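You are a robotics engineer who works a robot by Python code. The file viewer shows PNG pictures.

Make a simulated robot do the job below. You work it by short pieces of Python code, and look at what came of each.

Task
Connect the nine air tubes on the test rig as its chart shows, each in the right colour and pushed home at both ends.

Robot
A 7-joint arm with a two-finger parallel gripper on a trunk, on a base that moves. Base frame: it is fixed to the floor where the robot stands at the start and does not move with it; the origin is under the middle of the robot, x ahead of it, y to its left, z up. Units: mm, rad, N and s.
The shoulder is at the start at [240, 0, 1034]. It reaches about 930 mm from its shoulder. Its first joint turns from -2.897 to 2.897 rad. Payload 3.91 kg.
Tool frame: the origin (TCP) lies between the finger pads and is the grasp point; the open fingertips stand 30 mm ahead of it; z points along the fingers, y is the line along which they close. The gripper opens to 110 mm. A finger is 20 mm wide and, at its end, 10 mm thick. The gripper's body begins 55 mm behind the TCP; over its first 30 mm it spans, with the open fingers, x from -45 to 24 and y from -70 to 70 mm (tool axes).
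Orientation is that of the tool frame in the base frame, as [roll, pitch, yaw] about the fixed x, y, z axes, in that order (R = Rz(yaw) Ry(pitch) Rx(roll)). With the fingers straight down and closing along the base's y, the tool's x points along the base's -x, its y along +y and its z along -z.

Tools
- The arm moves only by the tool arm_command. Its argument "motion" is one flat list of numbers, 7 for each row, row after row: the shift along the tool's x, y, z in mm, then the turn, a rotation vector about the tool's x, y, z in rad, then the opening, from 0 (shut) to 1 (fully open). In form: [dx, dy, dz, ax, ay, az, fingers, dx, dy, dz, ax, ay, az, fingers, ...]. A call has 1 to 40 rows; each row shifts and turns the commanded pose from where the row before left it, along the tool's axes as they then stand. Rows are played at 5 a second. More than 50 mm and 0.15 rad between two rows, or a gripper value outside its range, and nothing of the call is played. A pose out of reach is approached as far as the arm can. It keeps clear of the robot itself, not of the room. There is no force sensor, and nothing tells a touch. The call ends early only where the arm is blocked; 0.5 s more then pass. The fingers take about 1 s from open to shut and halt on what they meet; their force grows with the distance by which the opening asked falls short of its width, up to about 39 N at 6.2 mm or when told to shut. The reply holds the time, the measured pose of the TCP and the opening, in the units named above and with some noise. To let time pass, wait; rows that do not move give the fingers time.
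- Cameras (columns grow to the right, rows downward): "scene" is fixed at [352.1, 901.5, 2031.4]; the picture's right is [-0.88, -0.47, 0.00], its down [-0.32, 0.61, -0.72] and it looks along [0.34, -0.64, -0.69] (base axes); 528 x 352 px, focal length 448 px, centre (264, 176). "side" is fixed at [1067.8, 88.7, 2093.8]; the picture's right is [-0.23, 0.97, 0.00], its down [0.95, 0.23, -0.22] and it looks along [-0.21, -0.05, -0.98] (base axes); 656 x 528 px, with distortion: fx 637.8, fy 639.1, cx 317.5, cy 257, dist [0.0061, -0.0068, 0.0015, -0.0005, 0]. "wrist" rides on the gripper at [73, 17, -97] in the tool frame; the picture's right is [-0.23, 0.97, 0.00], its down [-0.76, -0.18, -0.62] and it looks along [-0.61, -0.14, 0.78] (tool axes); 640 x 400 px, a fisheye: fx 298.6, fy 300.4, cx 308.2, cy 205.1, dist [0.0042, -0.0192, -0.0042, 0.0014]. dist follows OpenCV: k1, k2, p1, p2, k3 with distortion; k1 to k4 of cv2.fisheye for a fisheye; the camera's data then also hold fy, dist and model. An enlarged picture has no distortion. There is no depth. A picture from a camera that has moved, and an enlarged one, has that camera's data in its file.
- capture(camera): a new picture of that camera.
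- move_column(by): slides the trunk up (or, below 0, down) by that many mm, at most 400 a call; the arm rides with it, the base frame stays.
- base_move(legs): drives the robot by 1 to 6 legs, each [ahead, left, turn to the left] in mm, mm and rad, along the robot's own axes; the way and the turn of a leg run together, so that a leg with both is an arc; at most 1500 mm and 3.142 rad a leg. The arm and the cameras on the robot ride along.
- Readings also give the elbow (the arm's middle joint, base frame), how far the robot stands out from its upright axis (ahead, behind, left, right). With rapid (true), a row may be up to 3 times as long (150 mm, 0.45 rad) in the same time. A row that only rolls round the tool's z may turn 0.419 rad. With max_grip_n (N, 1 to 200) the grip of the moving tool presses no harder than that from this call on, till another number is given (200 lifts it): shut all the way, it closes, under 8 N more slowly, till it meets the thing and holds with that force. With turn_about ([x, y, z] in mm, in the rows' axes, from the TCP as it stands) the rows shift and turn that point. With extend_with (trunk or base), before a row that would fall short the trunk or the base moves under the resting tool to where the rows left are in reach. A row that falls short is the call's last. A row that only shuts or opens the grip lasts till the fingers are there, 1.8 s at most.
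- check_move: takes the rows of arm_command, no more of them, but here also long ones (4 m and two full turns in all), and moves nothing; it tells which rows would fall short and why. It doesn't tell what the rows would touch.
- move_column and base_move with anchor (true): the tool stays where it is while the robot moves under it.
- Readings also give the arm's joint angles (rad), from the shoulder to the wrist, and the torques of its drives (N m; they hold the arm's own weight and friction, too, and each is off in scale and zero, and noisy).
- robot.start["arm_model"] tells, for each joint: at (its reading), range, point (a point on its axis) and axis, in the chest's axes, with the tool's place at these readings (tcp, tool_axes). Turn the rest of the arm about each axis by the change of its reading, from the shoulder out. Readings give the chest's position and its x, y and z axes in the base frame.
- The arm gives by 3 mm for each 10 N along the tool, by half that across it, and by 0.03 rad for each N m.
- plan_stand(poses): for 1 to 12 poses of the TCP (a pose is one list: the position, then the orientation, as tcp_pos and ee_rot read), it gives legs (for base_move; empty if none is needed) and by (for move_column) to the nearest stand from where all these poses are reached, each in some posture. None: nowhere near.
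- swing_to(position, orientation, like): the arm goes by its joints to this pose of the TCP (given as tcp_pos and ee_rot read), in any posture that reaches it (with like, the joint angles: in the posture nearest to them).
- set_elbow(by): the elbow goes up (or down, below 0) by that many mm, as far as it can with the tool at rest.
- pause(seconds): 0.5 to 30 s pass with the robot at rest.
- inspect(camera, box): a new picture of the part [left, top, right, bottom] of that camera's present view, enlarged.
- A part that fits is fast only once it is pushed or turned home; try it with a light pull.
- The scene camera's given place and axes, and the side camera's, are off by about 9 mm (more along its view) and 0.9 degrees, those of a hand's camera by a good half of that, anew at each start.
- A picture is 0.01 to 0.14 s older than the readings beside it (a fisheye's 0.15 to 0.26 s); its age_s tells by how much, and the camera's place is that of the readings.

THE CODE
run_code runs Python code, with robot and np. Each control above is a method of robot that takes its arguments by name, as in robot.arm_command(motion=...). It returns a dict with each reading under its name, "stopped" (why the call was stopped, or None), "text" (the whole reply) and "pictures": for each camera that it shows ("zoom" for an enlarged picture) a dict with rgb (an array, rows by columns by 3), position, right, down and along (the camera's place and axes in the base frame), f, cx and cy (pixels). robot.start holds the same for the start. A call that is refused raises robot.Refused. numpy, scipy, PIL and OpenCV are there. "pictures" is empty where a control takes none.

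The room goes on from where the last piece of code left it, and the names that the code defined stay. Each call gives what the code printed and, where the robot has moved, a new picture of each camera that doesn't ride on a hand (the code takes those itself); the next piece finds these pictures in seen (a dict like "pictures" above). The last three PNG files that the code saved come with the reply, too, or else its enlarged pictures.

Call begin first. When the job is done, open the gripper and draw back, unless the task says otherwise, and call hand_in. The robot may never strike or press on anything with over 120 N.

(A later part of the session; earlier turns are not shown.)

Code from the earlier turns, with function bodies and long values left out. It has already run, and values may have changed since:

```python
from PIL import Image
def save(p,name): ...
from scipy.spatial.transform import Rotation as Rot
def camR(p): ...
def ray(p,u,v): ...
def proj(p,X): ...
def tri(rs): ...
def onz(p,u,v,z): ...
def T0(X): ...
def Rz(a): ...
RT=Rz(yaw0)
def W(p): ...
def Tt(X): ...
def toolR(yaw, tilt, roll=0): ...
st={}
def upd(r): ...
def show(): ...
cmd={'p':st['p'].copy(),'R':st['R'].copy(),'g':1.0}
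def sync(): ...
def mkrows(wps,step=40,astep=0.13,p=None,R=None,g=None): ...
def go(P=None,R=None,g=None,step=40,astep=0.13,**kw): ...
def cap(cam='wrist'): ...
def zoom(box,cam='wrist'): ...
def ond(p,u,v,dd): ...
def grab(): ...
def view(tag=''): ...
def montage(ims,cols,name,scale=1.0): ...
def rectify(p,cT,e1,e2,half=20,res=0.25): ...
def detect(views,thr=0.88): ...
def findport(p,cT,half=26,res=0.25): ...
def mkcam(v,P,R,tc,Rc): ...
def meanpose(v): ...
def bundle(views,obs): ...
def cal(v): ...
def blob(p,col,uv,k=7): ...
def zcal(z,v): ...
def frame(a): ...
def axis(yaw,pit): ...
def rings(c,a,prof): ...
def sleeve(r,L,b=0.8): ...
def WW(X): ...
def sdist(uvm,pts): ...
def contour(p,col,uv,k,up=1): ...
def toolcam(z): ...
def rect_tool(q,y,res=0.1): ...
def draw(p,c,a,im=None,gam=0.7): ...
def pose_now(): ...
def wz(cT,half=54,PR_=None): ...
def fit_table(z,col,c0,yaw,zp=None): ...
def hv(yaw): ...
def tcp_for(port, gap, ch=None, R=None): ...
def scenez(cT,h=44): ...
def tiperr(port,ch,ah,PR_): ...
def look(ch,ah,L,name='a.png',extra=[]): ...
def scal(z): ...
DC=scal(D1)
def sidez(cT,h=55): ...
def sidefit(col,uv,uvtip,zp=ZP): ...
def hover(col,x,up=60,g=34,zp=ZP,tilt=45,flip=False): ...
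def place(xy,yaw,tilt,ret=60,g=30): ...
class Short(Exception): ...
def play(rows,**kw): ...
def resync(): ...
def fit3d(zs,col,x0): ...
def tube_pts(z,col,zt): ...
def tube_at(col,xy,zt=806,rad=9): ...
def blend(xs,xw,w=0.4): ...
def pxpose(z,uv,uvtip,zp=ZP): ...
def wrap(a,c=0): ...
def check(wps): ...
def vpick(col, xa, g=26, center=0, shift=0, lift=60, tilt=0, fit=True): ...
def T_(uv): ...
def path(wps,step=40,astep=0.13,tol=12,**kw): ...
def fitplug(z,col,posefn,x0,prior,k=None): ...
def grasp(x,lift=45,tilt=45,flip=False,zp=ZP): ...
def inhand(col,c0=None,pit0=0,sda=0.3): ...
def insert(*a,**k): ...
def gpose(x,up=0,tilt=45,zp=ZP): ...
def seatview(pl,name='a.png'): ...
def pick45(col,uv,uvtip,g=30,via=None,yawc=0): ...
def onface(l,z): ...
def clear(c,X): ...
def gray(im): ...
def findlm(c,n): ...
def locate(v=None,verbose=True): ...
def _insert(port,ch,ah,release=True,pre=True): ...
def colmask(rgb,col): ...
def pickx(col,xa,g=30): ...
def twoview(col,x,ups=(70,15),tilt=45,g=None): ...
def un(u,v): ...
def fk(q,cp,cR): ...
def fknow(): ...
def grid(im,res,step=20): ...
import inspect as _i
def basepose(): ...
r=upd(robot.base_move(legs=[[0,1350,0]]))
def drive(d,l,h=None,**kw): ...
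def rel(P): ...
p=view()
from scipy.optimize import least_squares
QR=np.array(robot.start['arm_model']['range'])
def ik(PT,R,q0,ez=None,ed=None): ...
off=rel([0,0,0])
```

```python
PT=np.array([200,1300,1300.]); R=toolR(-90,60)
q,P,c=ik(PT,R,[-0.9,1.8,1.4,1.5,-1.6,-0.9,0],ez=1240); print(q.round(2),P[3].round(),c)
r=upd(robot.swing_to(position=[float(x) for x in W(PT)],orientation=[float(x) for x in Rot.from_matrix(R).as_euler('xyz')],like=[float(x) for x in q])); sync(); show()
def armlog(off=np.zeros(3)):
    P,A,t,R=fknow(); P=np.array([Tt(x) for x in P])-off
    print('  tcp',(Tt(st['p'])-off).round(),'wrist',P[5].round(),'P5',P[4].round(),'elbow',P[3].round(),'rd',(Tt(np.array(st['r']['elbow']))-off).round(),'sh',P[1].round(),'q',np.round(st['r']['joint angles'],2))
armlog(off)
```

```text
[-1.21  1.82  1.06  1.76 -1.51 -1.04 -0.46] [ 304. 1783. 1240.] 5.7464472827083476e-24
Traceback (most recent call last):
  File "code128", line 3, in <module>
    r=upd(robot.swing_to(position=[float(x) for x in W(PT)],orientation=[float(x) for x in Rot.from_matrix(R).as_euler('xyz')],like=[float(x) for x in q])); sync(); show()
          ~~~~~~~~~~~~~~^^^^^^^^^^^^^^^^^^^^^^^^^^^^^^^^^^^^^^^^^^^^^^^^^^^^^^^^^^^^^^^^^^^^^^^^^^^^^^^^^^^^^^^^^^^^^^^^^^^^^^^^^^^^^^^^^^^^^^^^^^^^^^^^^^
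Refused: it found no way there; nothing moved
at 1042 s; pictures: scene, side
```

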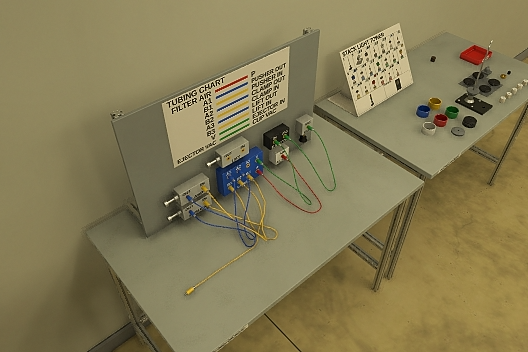

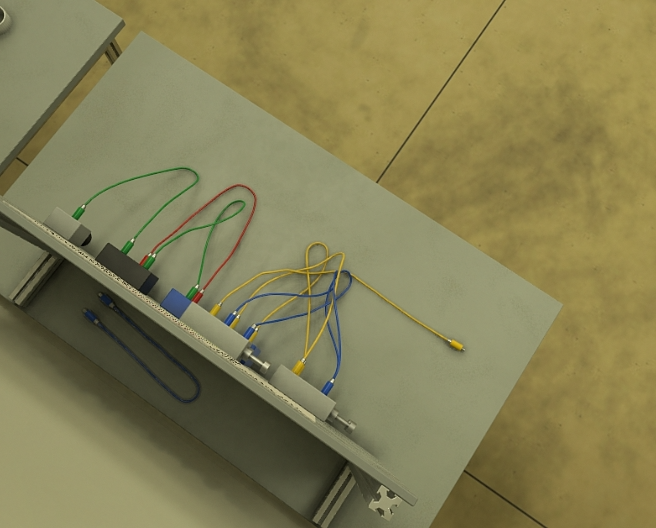

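```python
def armlog(off=np.zeros(3)):
    P,A,t,R=fknow(); P=np.array([Tt(x) for x in P])-off
    print('  tcp',(Tt(st['p'])-off).round(),'wrist',P[5].round(),'P5',P[4].round(),'elbow',P[3].round(),'rd',(Tt(np.array(st['r']['elbow']))-off).round(),'sh',P[1].round(),'q',np.round(st['r']['joint angles'],2))
def swing(PT,R,q):
    r=upd(robot.swing_to(position=[float(x) for x in W(PT)],orientation=[float(x) for x in Rot.from_matrix(R).as_euler('xyz')],like=[float(x) for x in q])); sync(); return r
PT=np.array([200,1120,1300.]); R=toolR(-80,70)
go(PT,R); armlog()
q,P,c=ik(PT,R,[-0.9,1.8,1.4,1.1,-1.6,-0.9,0],ez=1200); print(q.round(2),P[3].round(),c)
try:
    swing(PT,R,q)
except robot.Refused as e: print('refused',e)
armlog()
```

```text
tcp [ 201. 1121. 1301.] wrist [ 167. 1311. 1372.] P5 [ -33. 1428. 1293.] elbow [-107. 1512. 1249.] rd [-110. 1511. 1250.] sh [ -36. 1848. 1136.] q [ 0.57  1.87 -1.31  1.27  0.85 -1.09  0.95]
[-0.71  1.71  1.1   1.27 -0.98 -0.98 -0.55] [ 238. 1621. 1200.] 7.81985631721119e-26
  tcp [ 201. 1119. 1299.] wrist [ 168. 1309. 1371.] P5 [ 240. 1524. 1279.] elbow [ 241. 1635. 1231.] rd [ 241. 1635. 1229.] sh [ -35. 1848. 1136.] q [-0.75  1.81  1.24  1.27 -1.09 -0.88 -0.62]
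at 1049 s; pictures: scene, side
```

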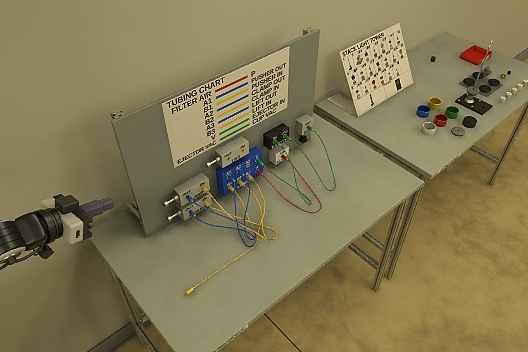

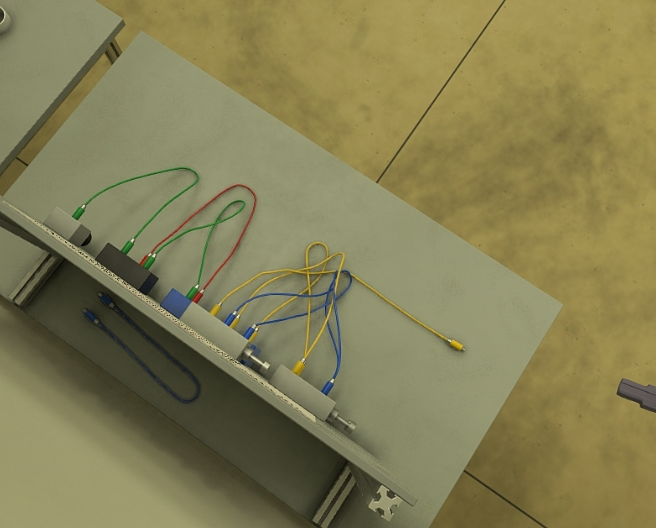

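```python
off=rel([0,0,0])
seq=[([575,510,1400],85),([576,512,1300],68),([578,520,1200],50),([579,530,1100],40),([580,540,1000],30),([581,555,900],25),([582,565,831],25)]
for PT,t in seq+seq[::-1][1:]:
    go(rel(PT),toolR(-90,t),step=30); armlog(off)
print(st['r']['stands out'],st['r']['trunk travel left (down, up)'])
```

```text
tcp [ 575.  510. 1402.] wrist [ 573.  717. 1419.] P5 [ 583.  924. 1290.] elbow [ 553. 1025. 1231.] rd [ 555. 1022. 1230.] sh [ 281. 1242. 1134.] q [-0.72  1.79  1.05  1.   -1.39 -0.65 -0.07]
  tcp [ 576.  512. 1299.] wrist [ 574.  704. 1376.] P5 [ 589.  921. 1265.] elbow [ 561. 1027. 1214.] rd [ 559. 1029. 1212.] sh [ 281. 1242. 1134.] q [-0.74  1.75  1.13  1.05 -1.42 -0.86 -0.08]
  tcp [ 576.  521. 1201.] wrist [ 575.  679. 1331.] P5 [ 586.  907. 1243.] elbow [ 556. 1017. 1203.] rd [ 556. 1018. 1201.] sh [ 281. 1242. 1134.] q [-0.72  1.73  1.23  1.   -1.48 -1.06 -0.05]
  tcp [ 577.  530. 1100.] wrist [ 577.  663. 1256.] P5 [ 589.  900. 1195.] elbow [ 560. 1014. 1168.] rd [ 560. 1015. 1167.] sh [ 282. 1242. 1132.] q [-0.72  1.65  1.32  1.03 -1.46 -1.12 -0.06]
  tcp [ 579.  540. 1001.] wrist [ 579.  642. 1178.] P5 [ 585.  885. 1148.] elbow [ 553. 1001. 1137.] rd [ 550. 1001. 1139.] sh [ 282. 1241. 1132.] q [-0.68  1.57  1.42  0.97 -1.47 -1.16 -0.03]
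  tcp [580. 554. 902.] wrist [ 578.  641. 1087.] P5 [ 582.  885. 1088.] elbow [ 550. 1001. 1093.] rd [ 548. 1000. 1093.] sh [ 282. 1241. 1132.] q [-0.68  1.45  1.49  0.96 -1.42 -1.13 -0.02]
  tcp [581. 563. 833.] wrist [ 581.  651. 1017.] P5 [ 584.  895. 1041.] elbow [ 550. 1009. 1058.] rd [ 548. 1008. 1059.] sh [ 282. 1242. 1127.] q [-0.69  1.38  1.55  0.96 -1.39 -1.04 -0.02]
  tcp [579. 554. 902.] wrist [ 579.  640. 1087.] P5 [ 582.  885. 1088.] elbow [ 548. 1001. 1094.] rd [ 551.  999. 1095.] sh [ 281. 1241. 1135.] q [-0.67  1.45  1.48  0.95 -1.41 -1.13 -0.02]
  tcp [ 578.  539. 1002.] wrist [ 580.  643. 1177.] P5 [ 586.  886. 1148.] elbow [ 553. 1001. 1138.] rd [ 554.  998. 1138.] sh [ 282. 1241. 1141.] q [-0.68  1.55  1.41  0.97 -1.44 -1.16 -0.03]
  tcp [ 579.  530. 1101.] wrist [ 577.  662. 1258.] P5 [ 589.  898. 1193.] elbow [ 560. 1012. 1167.] rd [ 560. 1012. 1169.] sh [ 282. 1241. 1141.] q [-0.71  1.61  1.28  1.03 -1.42 -1.14 -0.06]
  tcp [ 575.  521. 1200.] wrist [ 577.  678. 1331.] P5 [ 587.  903. 1235.] elbow [ 557. 1012. 1193.] rd [ 556. 1012. 1196.] sh [ 282. 1241. 1141.] q [-0.7   1.68  1.16  1.01 -1.4  -1.1  -0.05]
  tcp [ 574.  513. 1301.] wrist [ 574.  703. 1378.] P5 [ 589.  914. 1254.] elbow [ 561. 1019. 1201.] rd [ 557. 1020. 1201.] sh [ 282. 1241. 1141.] q [-0.72  1.69  1.02  1.06 -1.31 -0.92 -0.08]
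  tcp [ 573.  510. 1402.] wrist [ 573.  714. 1420.] P5 [ 581.  911. 1273.] elbow [ 551. 1010. 1212.] rd [ 555. 1012. 1214.] sh [ 282. 1241. 1141.] q [-0.68  1.71  0.9   1.02 -1.24 -0.73 -0.05]
[1054.0, 340.0, 340.0, 340.0] [-649.0, 33.0]
at 1065 s; pictures: scene, side
```

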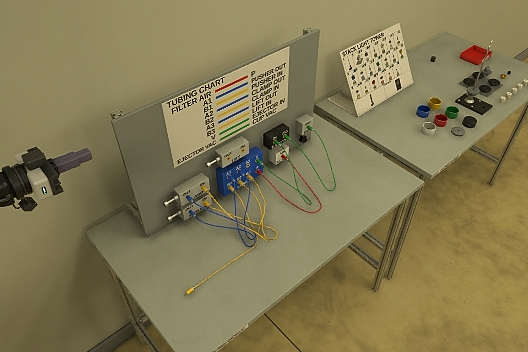

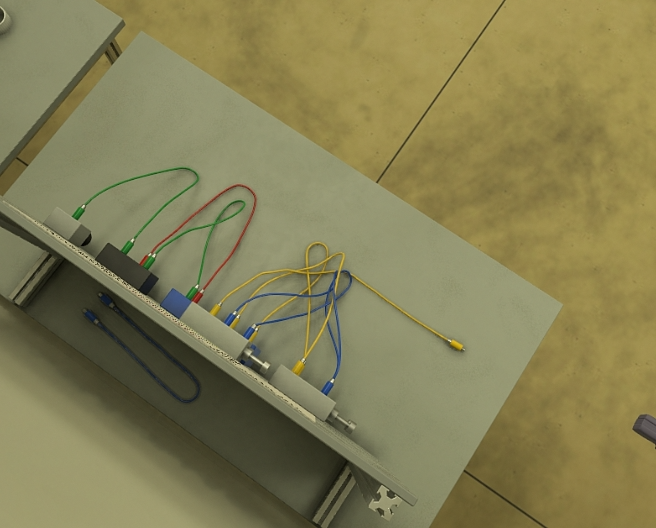

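```python
go(np.array([200,1300,1100.]),toolR(-60,0)); upd(robot.pause(seconds=0.5))
w1=view(); save(w1,'a.png'); armlog()
drive(130,2080)
go(np.array([480,1290,1000.]),toolR(-90,0)); upd(robot.pause(seconds=0.5))
w2=view(); save(w2,'b.png'); armlog()
```

```text
tcp [ 198. 1300. 1100.] wrist [ 199. 1300. 1305.] P5 [ 260. 1530. 1246.] elbow [ 254. 1646. 1214.] rd [ 252. 1646. 1212.] sh [ -35. 1848. 1133.] q [-0.8   1.78  1.38  1.28 -1.72 -1.81 -0.78]
base [ 129.8 2080.8  -74.9] stopped None
  tcp [ 480. 1290. 1000.] wrist [ 480. 1291. 1206.] P5 [ 509. 1532. 1175.] elbow [ 488. 1650. 1160.] rd [ 488. 1648. 1157.] sh [ 189. 1852. 1132.] q [-0.81  1.64  1.46  1.19 -1.59 -1.7  -0.12]
at 1073 s; pictures: scene, side, a.png, b.png
```

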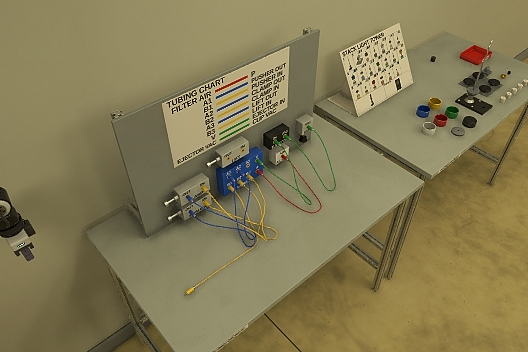

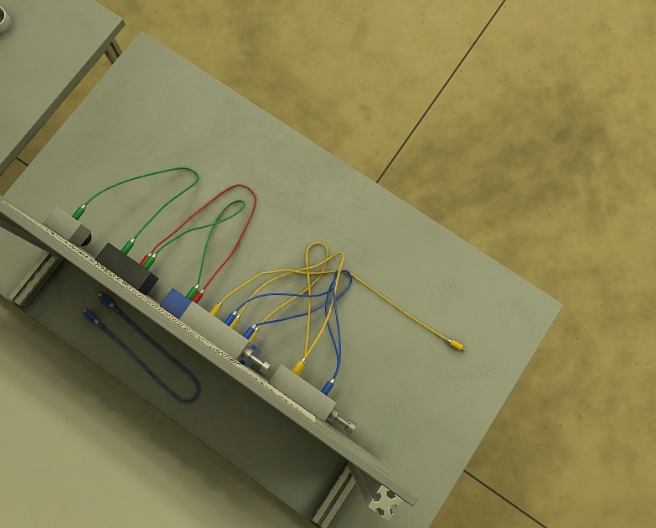

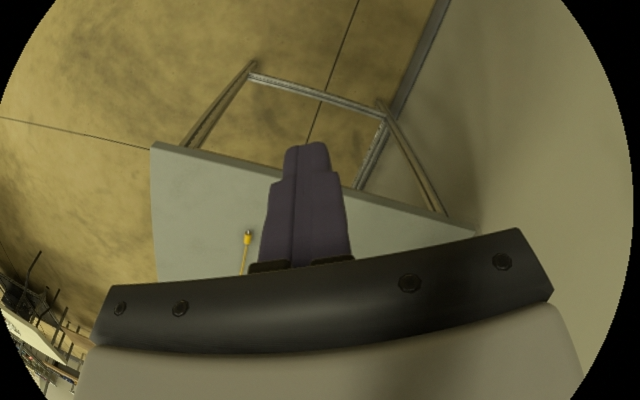

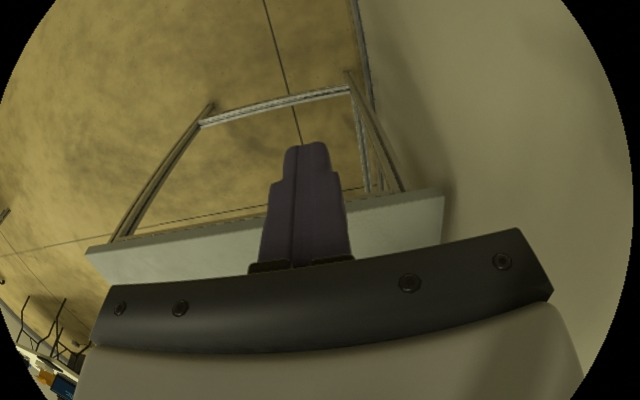

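```python
def crop(p,box,k=5):
    im=Image.fromarray(p['rgb'].astype(np.uint8)).crop(box); return im.resize((im.width*k,im.height*k),Image.BICUBIC)
crop(w1,(380,0,500,130),6).save('a.png'); crop(w2,(320,0,440,130),6).save('b.png')
c1=cal(w1); c2=cal(w2)
print('corner FL',Tt(onz(c1,150.5,147,801)).round(),Tt(onz(c2,85,254,801)).round(),'side',T_(562.5,304.5) if True else '')
print('corner BL',Tt(onz(c1,476,235,801)).round(),Tt(onz(c2,444.5,196,801)).round())
print(Tt(tri([ray(c1,476,235),ray(c2,444.5,196)])[0]),Tt(tri([ray(c1,150.5,147),ray(c2,85,254)])[0]))
```

```text
Traceback (most recent call last):
  File "code132", line 5, in <module>
    print('corner FL',Tt(onz(c1,150.5,147,801)).round(),Tt(onz(c2,85,254,801)).round(),'side',T_(562.5,304.5) if True else '')
                                                                                              ~~^^^^^^^^^^^^^
TypeError: T_() takes 1 positional argument but 2 were given
at 1073 s; pictures: a.png, b.png
```

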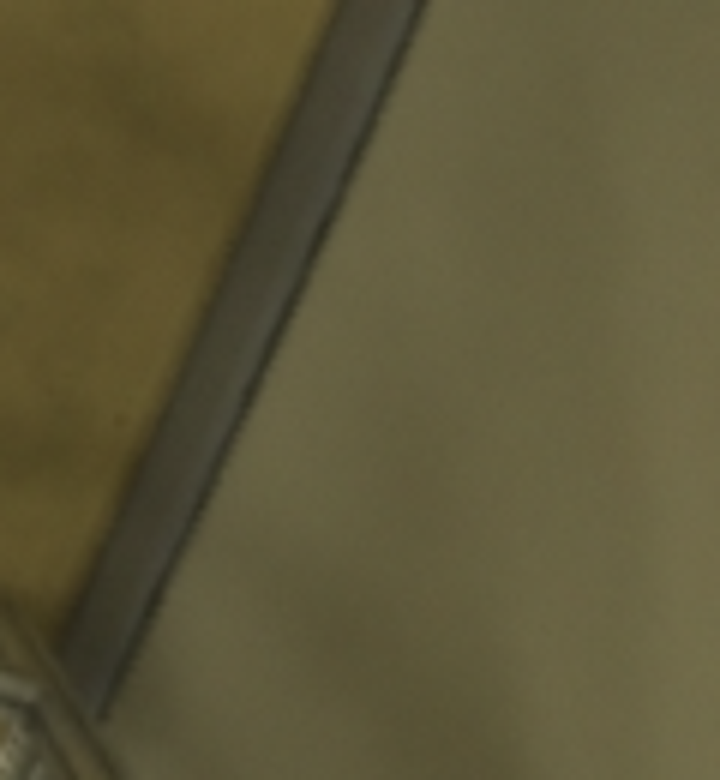

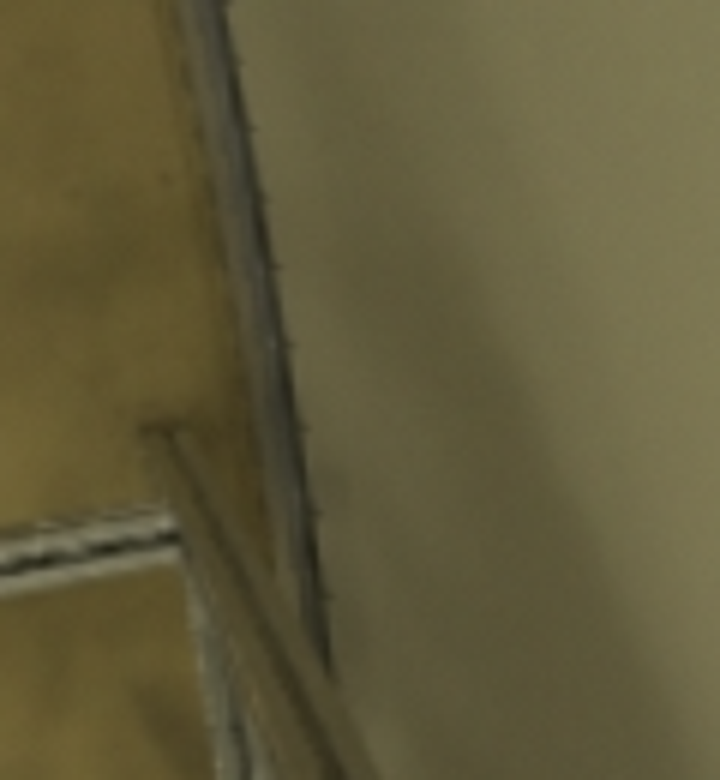

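```python
c1=cal(w1); c2=cal(w2)
print('corner FL',Tt(onz(c1,150.5,147,801)).round(),Tt(onz(c2,85,254,801)).round(),'side',Tt(onz(DC,562.5,304.5,801)).round())
print('corner BL',Tt(onz(c1,476,235,801)).round(),Tt(onz(c2,444.5,196,801)).round())
print(Tt(tri([ray(c1,476,235),ray(c2,444.5,196)])[0]),Tt(tri([ray(c1,150.5,147),ray(c2,85,254)])[0]))
f1=lambda x,y:(380+x/6-.5,y/6-.5); f2=lambda x,y:(320+x/6-.5,y/6-.5)
for z in (0,):
    print('bottom',[Tt(onz(c1,*f1(*a),z)).round() for a in [(335,5),(215,290),(60,640)]],[Tt(onz(c2,*f2(*a),z)).round() for a in [(178,5),(228,270),(275,560)]])
for z in (60,80,100,120):
    print(z,'top',[Tt(onz(c1,*f1(*a),z))[:2].round() for a in [(430,5),(290,320),(110,710)]],[Tt(onz(c2,*f2(*a),z))[:2].round() for a in [(228,5),(277,265),(328,620)]])
```

```text
corner FL [ -10. 1102.  801.] [  -5. 1105.  801.] side [  -6. 1097.  801.]
corner BL [ 634. 1096.  801.] [ 625. 1105.  801.]
[ 625.03 1104.15  805.52] [ -11.64 1100.81  797.69]
bottom [array([ 630., 1577.,    0.]), array([ 632., 1350.,    0.]), array([ 634., 1071.,   -0.])] [array([ 634., 1344.,    0.]), array([ 633., 1177.,    0.]), array([633., 986.,   0.])]
60 top [array([ 666., 1600.]), array([ 665., 1355.]), array([ 666., 1052.])] [array([ 653., 1341.]), array([ 654., 1186.]), array([653., 963.])]
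80 top [array([ 658., 1596.]), array([ 656., 1355.]), array([ 658., 1058.])] [array([ 650., 1342.]), array([ 651., 1189.]), array([650., 970.])]
100 top [array([ 649., 1592.]), array([ 647., 1356.]), array([ 649., 1063.])] [array([ 647., 1342.]), array([ 648., 1193.]), array([647., 978.])]
120 top [array([ 640., 1588.]), array([ 639., 1356.]), array([ 640., 1069.])] [array([ 644., 1343.]), array([ 645., 1196.]), array([644., 986.])]
at 1073 s; pictures: none, as the robot has not moved
```

```python
FB=np.array([211,1472.])
def rel(P):
    b=basepose(); return np.array(P,float)+[b[0]-FB[0],b[1]-FB[1],0]
def RL(tilt,lean=0,yaw=-90): return RT@Rot.from_euler('y',-lean,degrees=True).as_matrix()@RT.T@toolR(yaw,tilt)
path([(rel([562,640,1150]),RL(30)),(rel([562,560,1330]),RL(65)),(rel([562,530,1440]),RL(85))]); armlog()
drive(211,2080,-75); armlog()
go(rel([562,590,1180]),RL(45)); upd(robot.pause(seconds=0.5))
w3=view(); save(w3,'a.png'); armlog()
z=zoom([330,0,530,160]); save(z,'b.png')
```

```text
tcp [ 481. 1139. 1440.] wrist [ 480. 1341. 1459.] P5 [ 485. 1535. 1310.] elbow [ 452. 1631. 1244.] rd [ 452. 1631. 1247.] sh [ 189. 1851. 1130.] q [-0.7   1.83  0.95  0.95 -1.39 -0.75 -0.02]
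base [ 208.1 2078.3  -75.2] stopped None
  tcp [ 561. 1136. 1440.] wrist [ 561. 1340. 1456.] P5 [ 567. 1535. 1308.] elbow [ 535. 1630. 1242.] rd [ 535. 1630. 1241.] sh [ 270. 1850. 1130.] q [-0.7   1.83  0.95  0.96 -1.38 -0.74 -0.03]
  tcp [ 559. 1197. 1182.] wrist [ 560. 1342. 1324.] P5 [ 599. 1563. 1228.] elbow [ 582. 1674. 1183.] rd [ 583. 1675. 1184.] sh [ 270. 1850. 1132.] q [-0.88  1.67  1.18  1.3  -1.44 -1.2  -0.17]
at 1081 s; pictures: scene, side, a.png, b.png
```

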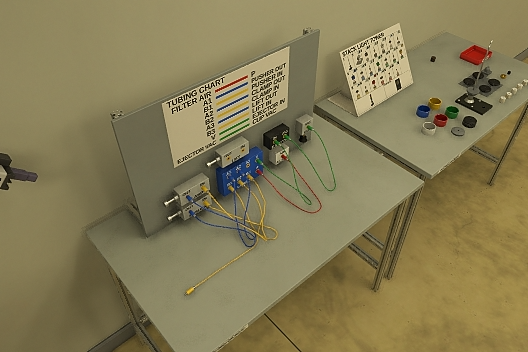

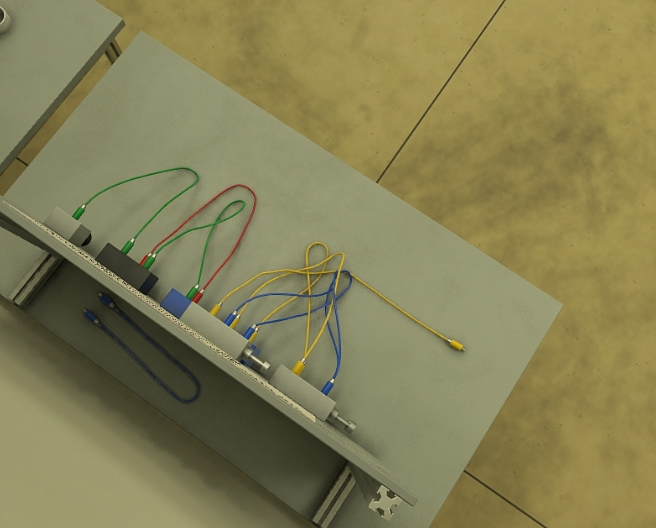

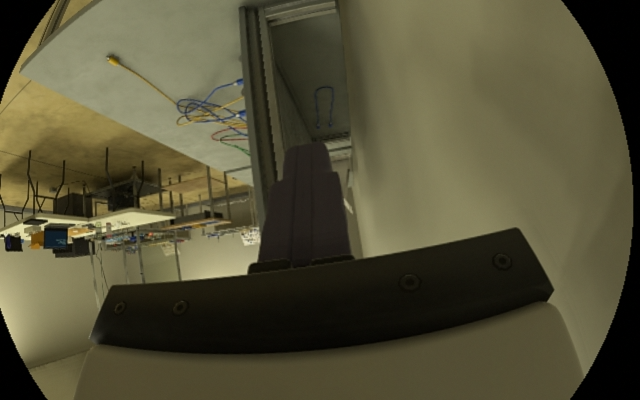

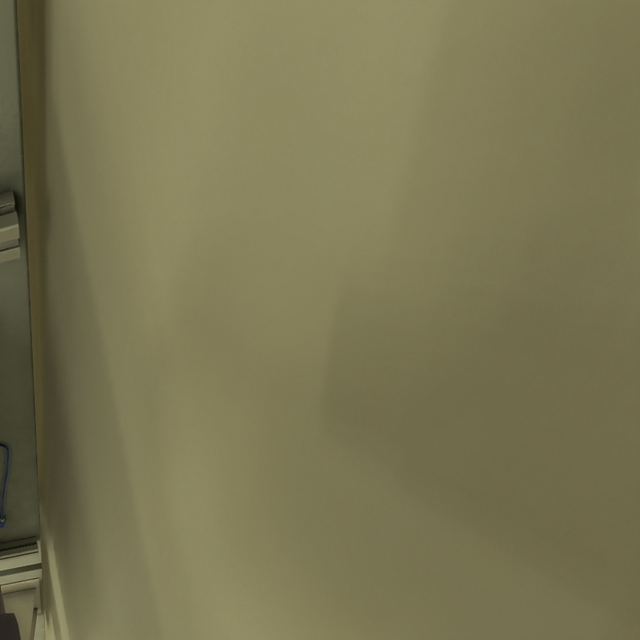

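```python
print(st['r']['joint torques'],st['r']['stands out'],st['r']['stopped'])
go(rel([562,520,1200]),RL(50),step=25); armlog(); print(st['r']['joint torques'])
upd(robot.pause(seconds=0.5)); w4=view()
z=zoom([230,0,380,160]); save(z,'b.png')
c=cal(w4)
```

```text
[-0.76, 30.03, -11.7, 0.69, 0.11, 0.78, 0.27] [976.0, 340.0, 340.0, 340.0] None
  tcp [ 560. 1127. 1200.] wrist [ 560. 1283. 1333.] P5 [ 569. 1508. 1237.] elbow [ 538. 1616. 1195.] rd [ 537. 1615. 1196.] sh [ 270. 1850. 1129.] q [-0.68  1.72  1.18  0.98 -1.44 -1.1  -0.04]
[-1.2, 32.08, -9.54, 1.53, 0.07, 0.91, 0.24]
at 1083 s; pictures: scene, side, b.png
```

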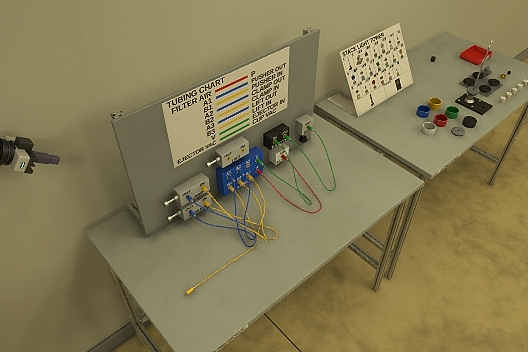

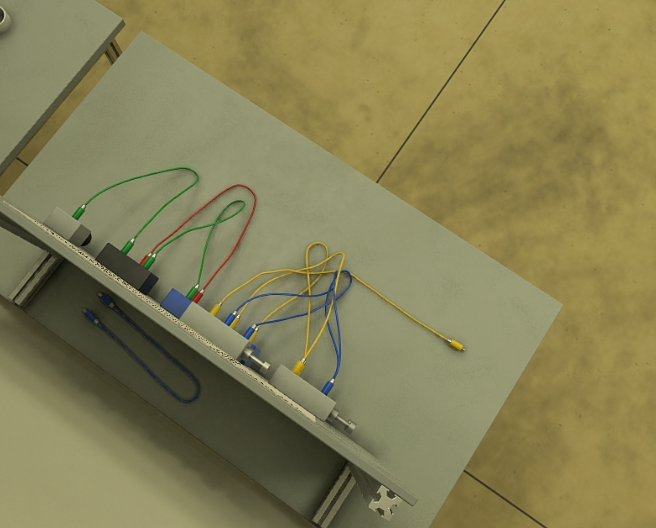

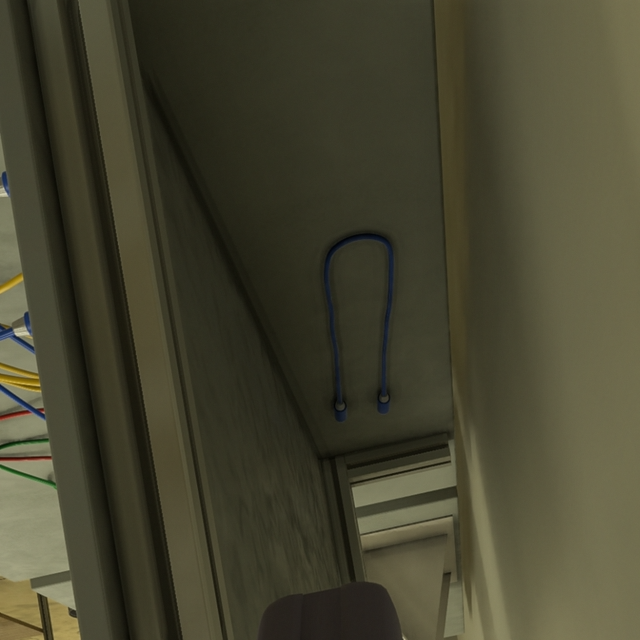

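```python
z.update({k:w4[k] for k in ['tcp','Rt','cp','cR','q']})
try:
    cz=cal(z)
except Exception as e: print(e); cz=z
for n,uv,zz in [('panelback',(150,85),801),('panelback',(318,455),801),('edge',(434,10),801),('edge',(453,425),801),('apex',(360,236),803),('outer',(391,270),803),('inner',(326,275),803)]:
    print(n,Tt(onz(cz,*uv,zz)).round())
path([(rel([562,512,1310]),RL(68)),(rel([562,530,1440]),RL(85))],step=30); armlog()
drive(211,1880); armlog(); print(st['r']['joint torques'])
```

```text
panelback [474. 766. 801.]
panelback [475. 201. 801.]
edge [630. 761. 801.]
edge [631. 198. 801.]
apex [570. 589. 803.]
outer [588. 536. 803.]
inner [539. 552. 803.]
  tcp [ 559. 1138. 1439.] wrist [ 559. 1341. 1459.] P5 [ 565. 1535. 1310.] elbow [ 534. 1631. 1244.] rd [ 531. 1630. 1243.] sh [ 270. 1850. 1129.] q [-0.7   1.84  0.95  0.96 -1.38 -0.74 -0.04]
base [ 210.7 1882.5  -74.9] stopped None
  tcp [ 564.  940. 1440.] wrist [ 563. 1145. 1459.] P5 [ 570. 1339. 1310.] elbow [ 538. 1434. 1243.] rd [ 537. 1436. 1243.] sh [ 273. 1653. 1129.] q [-0.7   1.84  0.95  0.96 -1.38 -0.74 -0.04]
[-0.93, 31.52, -8.55, 1.82, 0.01, 1.01, 0.26]
at 1088 s; pictures: scene, side
```

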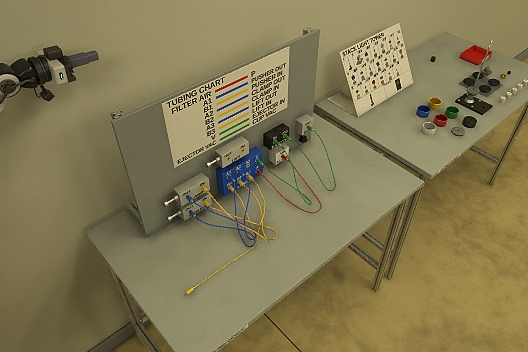

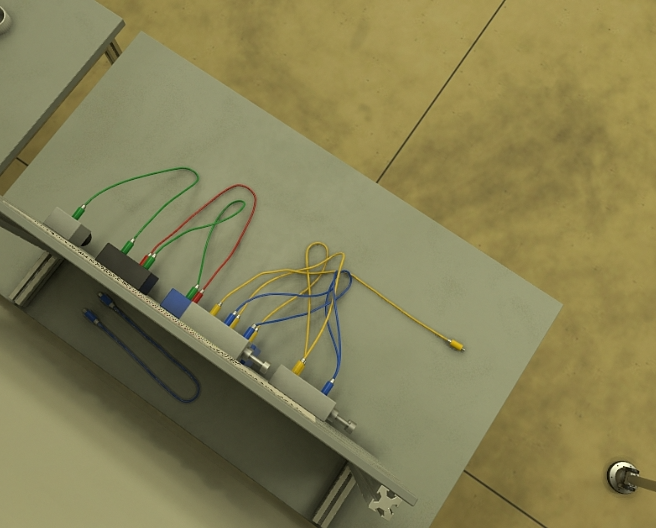

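```python
drive(211,1680); armlog(); print(st['r']['joint torques'])
drive(211,1560); armlog(); print(st['r']['joint torques'])
```

```text
base [ 207.1 1686.6  -74.7] stopped None
  tcp [ 567.  739. 1439.] wrist [ 565.  943. 1459.] P5 [ 570. 1137. 1310.] elbow [ 538. 1232. 1243.] rd [ 538. 1231. 1244.] sh [ 274. 1451. 1129.] q [-0.7   1.84  0.95  0.96 -1.38 -0.74 -0.04]
[-0.91, 31.57, -8.6, 1.9, 0.02, 1.0, 0.27]
base [ 212.3 1554.2  -74.6] stopped None
  tcp [ 570.  611. 1439.] wrist [ 570.  817. 1457.] P5 [ 576. 1011. 1308.] elbow [ 544. 1106. 1241.] rd [ 539. 1108. 1244.] sh [ 278. 1324. 1127.] q [-0.7   1.84  0.95  0.96 -1.38 -0.74 -0.04]
[-0.6, 31.48, -8.95, 1.57, 0.02, 1.12, 0.31]
at 1091 s; pictures: scene, side
```

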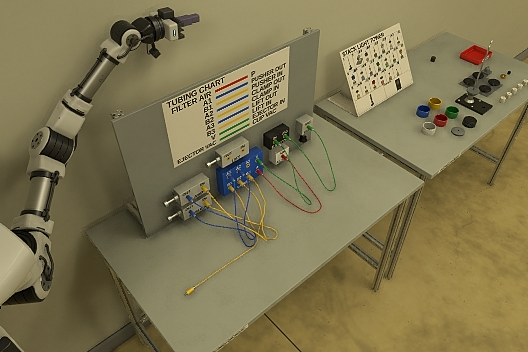

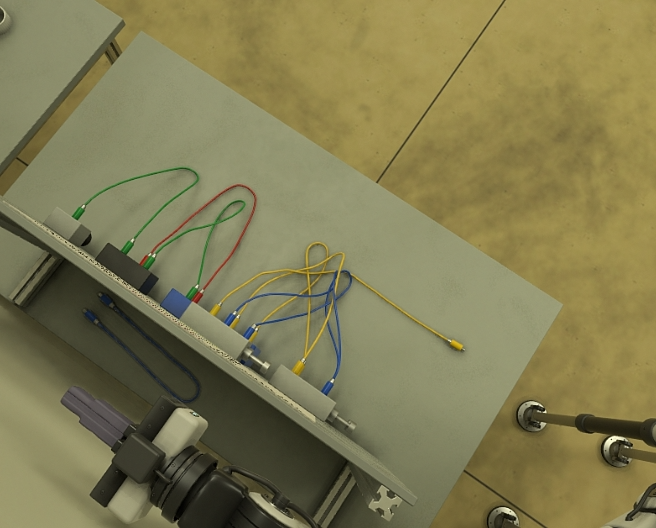

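```python
print('tip by side cam',Tt(onz(DC,69,396,1440)).round(),'expected',Tt(st['p']+st['R'][:,2]*29).round())
drive(209,1472); armlog(); print(st['r']['joint torques'])
z=sidez([545,950,1270],75); save(z,'a.png')
```

```text
tip by side cam [ 571.  587. 1440.] expected [ 571.  583. 1436.]
base [ 212.2 1470.6  -74.7] stopped None
  tcp [ 568.  531. 1440.] wrist [ 566.  736. 1458.] P5 [ 572.  930. 1309.] elbow [ 539. 1025. 1243.] rd [ 538. 1026. 1243.] sh [ 274. 1243. 1128.] q [-0.7   1.84  0.95  0.96 -1.38 -0.74 -0.04]
[-0.69, 31.61, -8.8, 2.03, 0.01, 0.99, 0.26]
at 1093 s; pictures: scene, side, a.png
```

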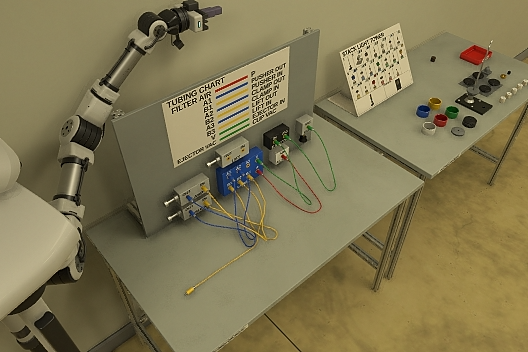

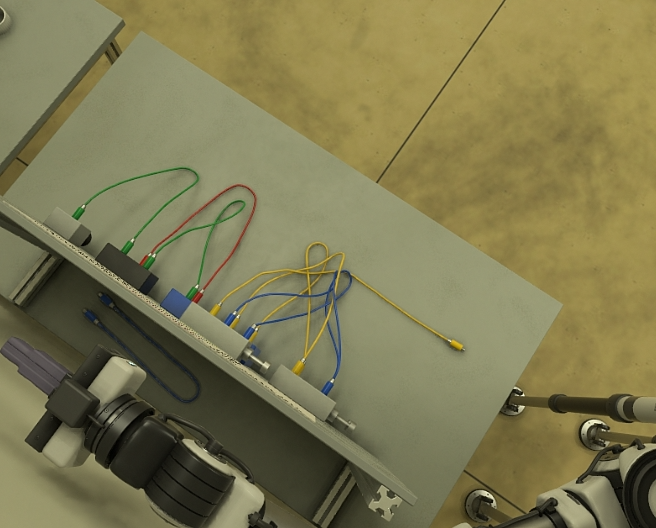

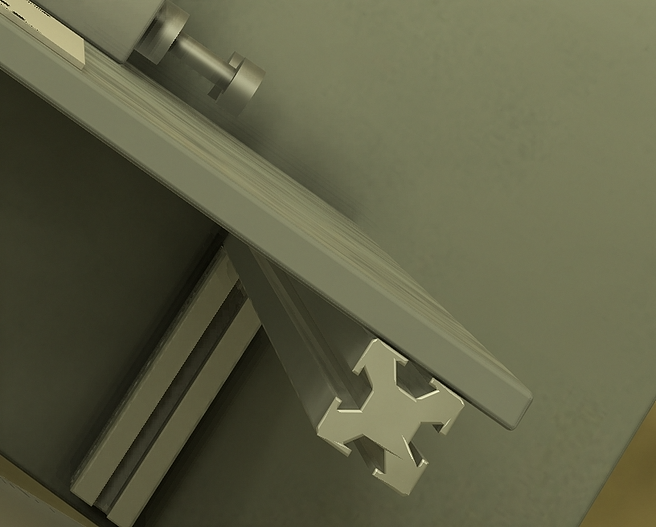

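```python
def gstep(PT,tilt,lean=0,g=None,step=20):
    go(np.array(PT,float),RL(tilt,lean),g,step=step,astep=0.07); armlog(); print('    tq',st['r']['joint torques'])
    P,A,t,R=fknow(); e=Tt(P[3])
    assert 525<e[0]<562,'elbow'
gstep([566,520,1380],78)
gstep([566,512,1310],68)
gstep([566,516,1250],58)
```

```text
tcp [ 565.  520. 1378.] wrist [ 566.  720. 1421.] P5 [ 578.  923. 1284.] elbow [ 549. 1023. 1223.] rd [ 549. 1024. 1222.] sh [ 276. 1242. 1133.] q [-0.71  1.77  1.    1.02 -1.35 -0.8  -0.07]
    tq [-0.76, 32.53, -9.81, 1.23, 0.0, 0.98, 0.31]
  tcp [ 564.  511. 1311.] wrist [ 564.  702. 1386.] P5 [ 577.  914. 1264.] elbow [ 547. 1018. 1210.] rd [ 546. 1017. 1211.] sh [ 275. 1243. 1133.] q [-0.7   1.74  1.06  1.02 -1.37 -0.9  -0.07]
    tq [-1.04, 32.01, -9.7, 1.57, 0.06, 0.92, 0.26]
  tcp [ 566.  515. 1250.] wrist [ 566.  690. 1356.] P5 [ 578.  909. 1247.] elbow [ 548. 1015. 1199.] rd [ 549. 1015. 1198.] sh [ 275. 1243. 1132.] q [-0.7   1.71  1.11  1.01 -1.39 -1.02 -0.06]
    tq [-1.02, 33.33, -9.91, 1.42, 0.03, 0.83, 0.29]
at 1097 s; pictures: scene, side
```

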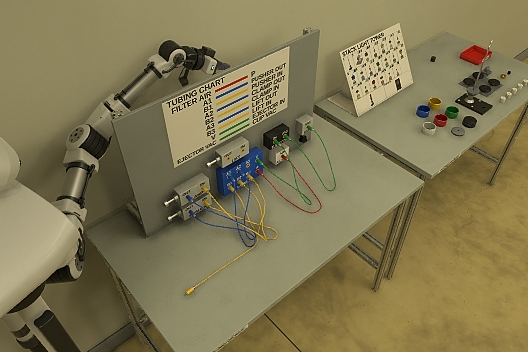

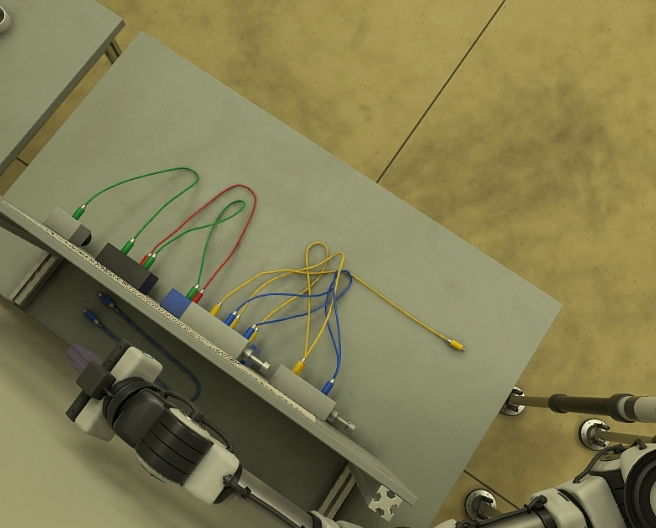

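```python
gstep([566,518,1180],48)
gstep([566,526,1100],40)
gstep([567,540,1000],30)
gstep([569,555,900],25,2,g=30)
upd(robot.pause(seconds=0.5)); w5=view(); save(w5,'a.png'); print(st['r']['opening'])
z=zoom([200,20,420,200]); z.update({k:w5[k] for k in ['tcp','Rt','cp','cR','q']}); save(z,'b.png')
```

```text
tcp [ 567.  517. 1178.] wrist [ 567.  670. 1315.] P5 [ 576.  896. 1222.] elbow [ 545. 1006. 1183.] rd [ 542. 1006. 1183.] sh [ 276. 1242. 1133.] q [-0.67  1.67  1.17  0.98 -1.4  -1.12 -0.04]
    tq [-0.94, 33.16, -9.63, 1.59, 0.06, 0.8, 0.26]
  tcp [ 565.  525. 1101.] wrist [ 563.  658. 1258.] P5 [ 575.  893. 1190.] elbow [ 545. 1006. 1162.] rd [ 546. 1007. 1161.] sh [ 273. 1243. 1136.] q [-0.68  1.61  1.26  1.01 -1.4  -1.15 -0.05]
    tq [-0.37, 34.12, -10.77, 1.2, -0.06, 0.61, 0.35]
  tcp [ 567.  538. 1002.] wrist [ 567.  642. 1177.] P5 [ 574.  883. 1138.] elbow [ 542.  999. 1126.] rd [ 541.  998. 1125.] sh [ 275. 1242. 1145.] q [-0.66  1.49  1.32  0.98 -1.35 -1.21 -0.04]
    tq [-0.55, 34.35, -10.23, 1.96, -0.04, 0.52, 0.3]
Traceback (most recent call last):
  File "code139", line 2, in gstep
    go(np.array(PT,float),RL(tilt,lean),g,step=step,astep=0.07); armlog(); print('    tq',st['r']['joint torques'])
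    ~~^^^^^^^^^^^^^^^^^^^^^^^^^^^^^^^^^^^^^^^^^^^^^^^^^^^^^^^^^
  File "code9", line 35, in go
    def go(P=None,R=None,g=None,step=40,astep=0.13,**kw): return path([(P,R,g)],step,astep,**kw)
                                                                 ~~~~^^^^^^^^^^^^^^^^^^^^^^^^^^^
  File "code76", line 10, in path
    ok=play(rows,**kw); cmd['g']=g
  File "code47", line 6, in play
    r=upd(robot.arm_command(motion=[float(x) for row in rows[i:i+40] for x in row],**kw))
          ~~~~~~~~~~~~~~~~~^^^^^^^^^^^^^^^^^^^^^^^^^^^^^^^^^^^^^^^^^^^^^^^^^^^^^^^^^^^^^
Refused: 30.0 is not a number from 0 to 1
at 1102 s; pictures: scene, side
```

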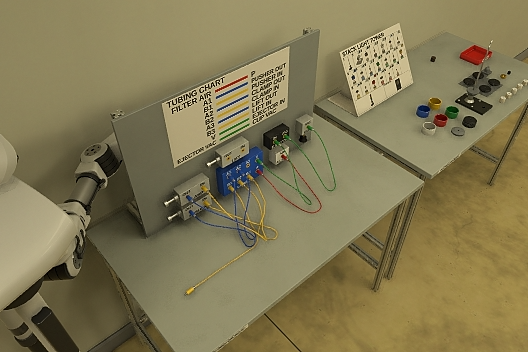

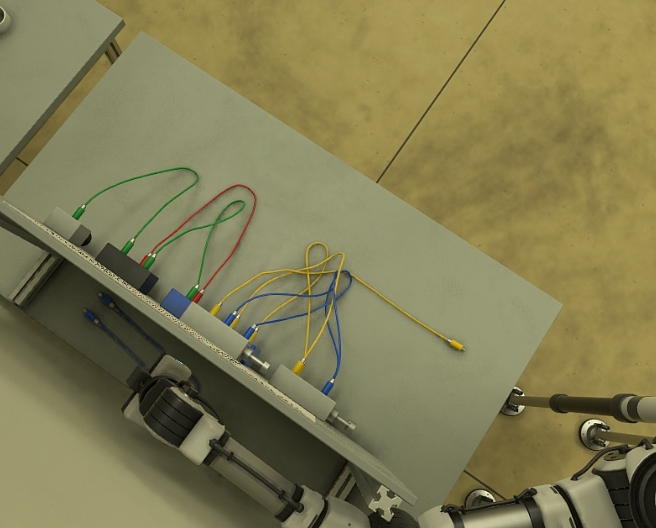

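```python
print(Tt(cmd['p']).round(1),Tt(st['p']).round(1),cmd['g'])
gstep([572,562,885],24,2,g=30/110)
upd(robot.pause(seconds=0.5)); w5=view(); save(w5,'a.png'); print(st['r']['opening'])
z=zoom([200,40,420,220]); z.update({k:w5[k] for k in ['tcp','Rt','cp','cR','q']}); save(z,'b.png')
cz=cal(z); X=tube_pts(cz,'b',803)
for l in range(500,600,10):
    s=X[abs(X[:,1]-l)<2]
    if len(s): print(l,len(s),s[s[:,0]<565][:,0].mean().round(1),s[s[:,0]>=565][:,0].mean().round(1))
```

```text
[ 567.  540. 1000.] [ 566.8  537.7 1001.5] 0.0
  tcp [572. 560. 887.] wrist [ 566.  644. 1072.] P5 [ 570.  889. 1066.] elbow [ 538. 1005. 1073.] rd [ 540. 1004. 1072.] sh [ 275. 1242. 1145.] q [-0.67  1.35  1.38  0.98 -1.24 -1.18 -0.02]
    tq [-1.11, 33.73, -9.67, 2.71, 0.02, 0.4, 0.27]
29.8
500 224 532.9 581.4
510 254 533.8 582.8
520 298 534.3 584.0
530 345 534.9 585.1
540 403 535.6 586.0
550 463 536.5 587.1
560 541 537.9 587.7
570 643 540.1 587.5
580 822 543.3 585.2
590 1887 553.2 575.2
at 1104 s; pictures: scene, side, a.png, b.png
```

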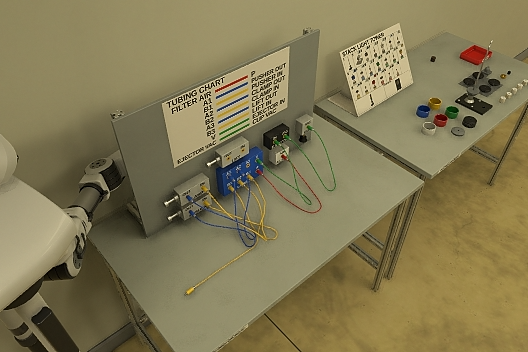

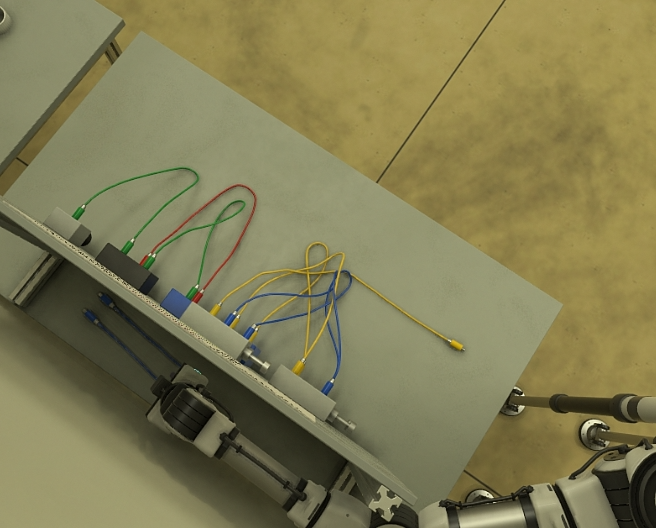

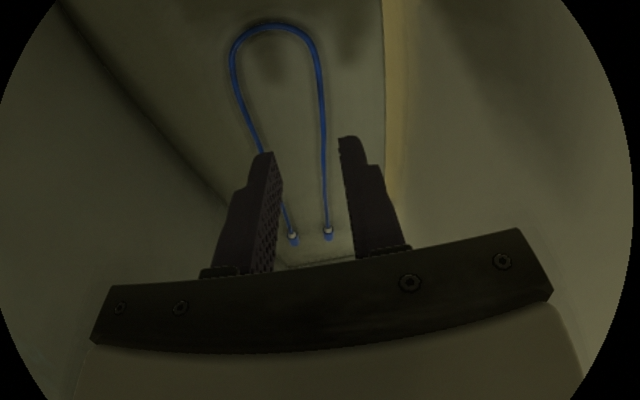

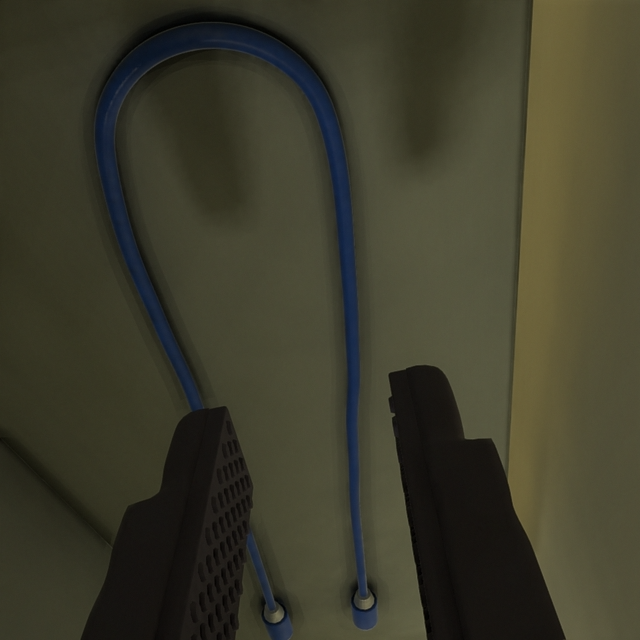

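```python
gstep([578,569,850],20,2,g=32/110,step=12)
gstep([578,570,836],20,2,step=5)
gstep([578,570,830.3],20,2,step=3)
upd(robot.pause(seconds=0.5)); print(Tt(st['p']))
z=zoom([230,90,410,230]); save(z,'a.png')
go(g=0.0); upd(robot.pause(seconds=0.7)); print('opening',st['r']['opening'],st['r']['joint torques'])
z=zoom([230,90,410,230]); save(z,'b.png')
```

```text
tcp [578. 568. 851.] wrist [ 572.  639. 1043.] P5 [ 565.  884. 1046.] elbow [ 529.  998. 1058.] rd [ 529.  998. 1057.] sh [ 274. 1243. 1136.] q [-0.64  1.34  1.39  0.9  -1.25 -1.21  0.03]
    tq [-0.62, 34.27, -9.19, 2.57, 0.03, 0.44, 0.25]
  tcp [580. 568. 838.] wrist [ 572.  640. 1028.] P5 [ 564.  884. 1036.] elbow [ 527.  998. 1050.] rd [ 530.  994. 1049.] sh [ 274. 1243. 1136.] q [-0.63  1.31  1.4   0.88 -1.24 -1.19  0.04]
    tq [-0.62, 33.2, -9.02, 2.91, 0.05, 0.41, 0.24]
  tcp [577. 569. 833.] wrist [ 572.  640. 1024.] P5 [ 563.  885. 1033.] elbow [ 526.  998. 1048.] rd [ 524.  999. 1050.] sh [ 274. 1243. 1136.] q [-0.63  1.31  1.4   0.88 -1.24 -1.18  0.04]
    tq [-0.7, 31.35, -8.08, 2.87, 0.01, 0.36, 0.28]
[577.46 569.51 833.4 ]
opening 2.2 [-0.73, 32.19, -8.2, 2.24, 0.07, 0.4, 0.26]
at 1109 s; pictures: scene, side, a.png, b.png
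```

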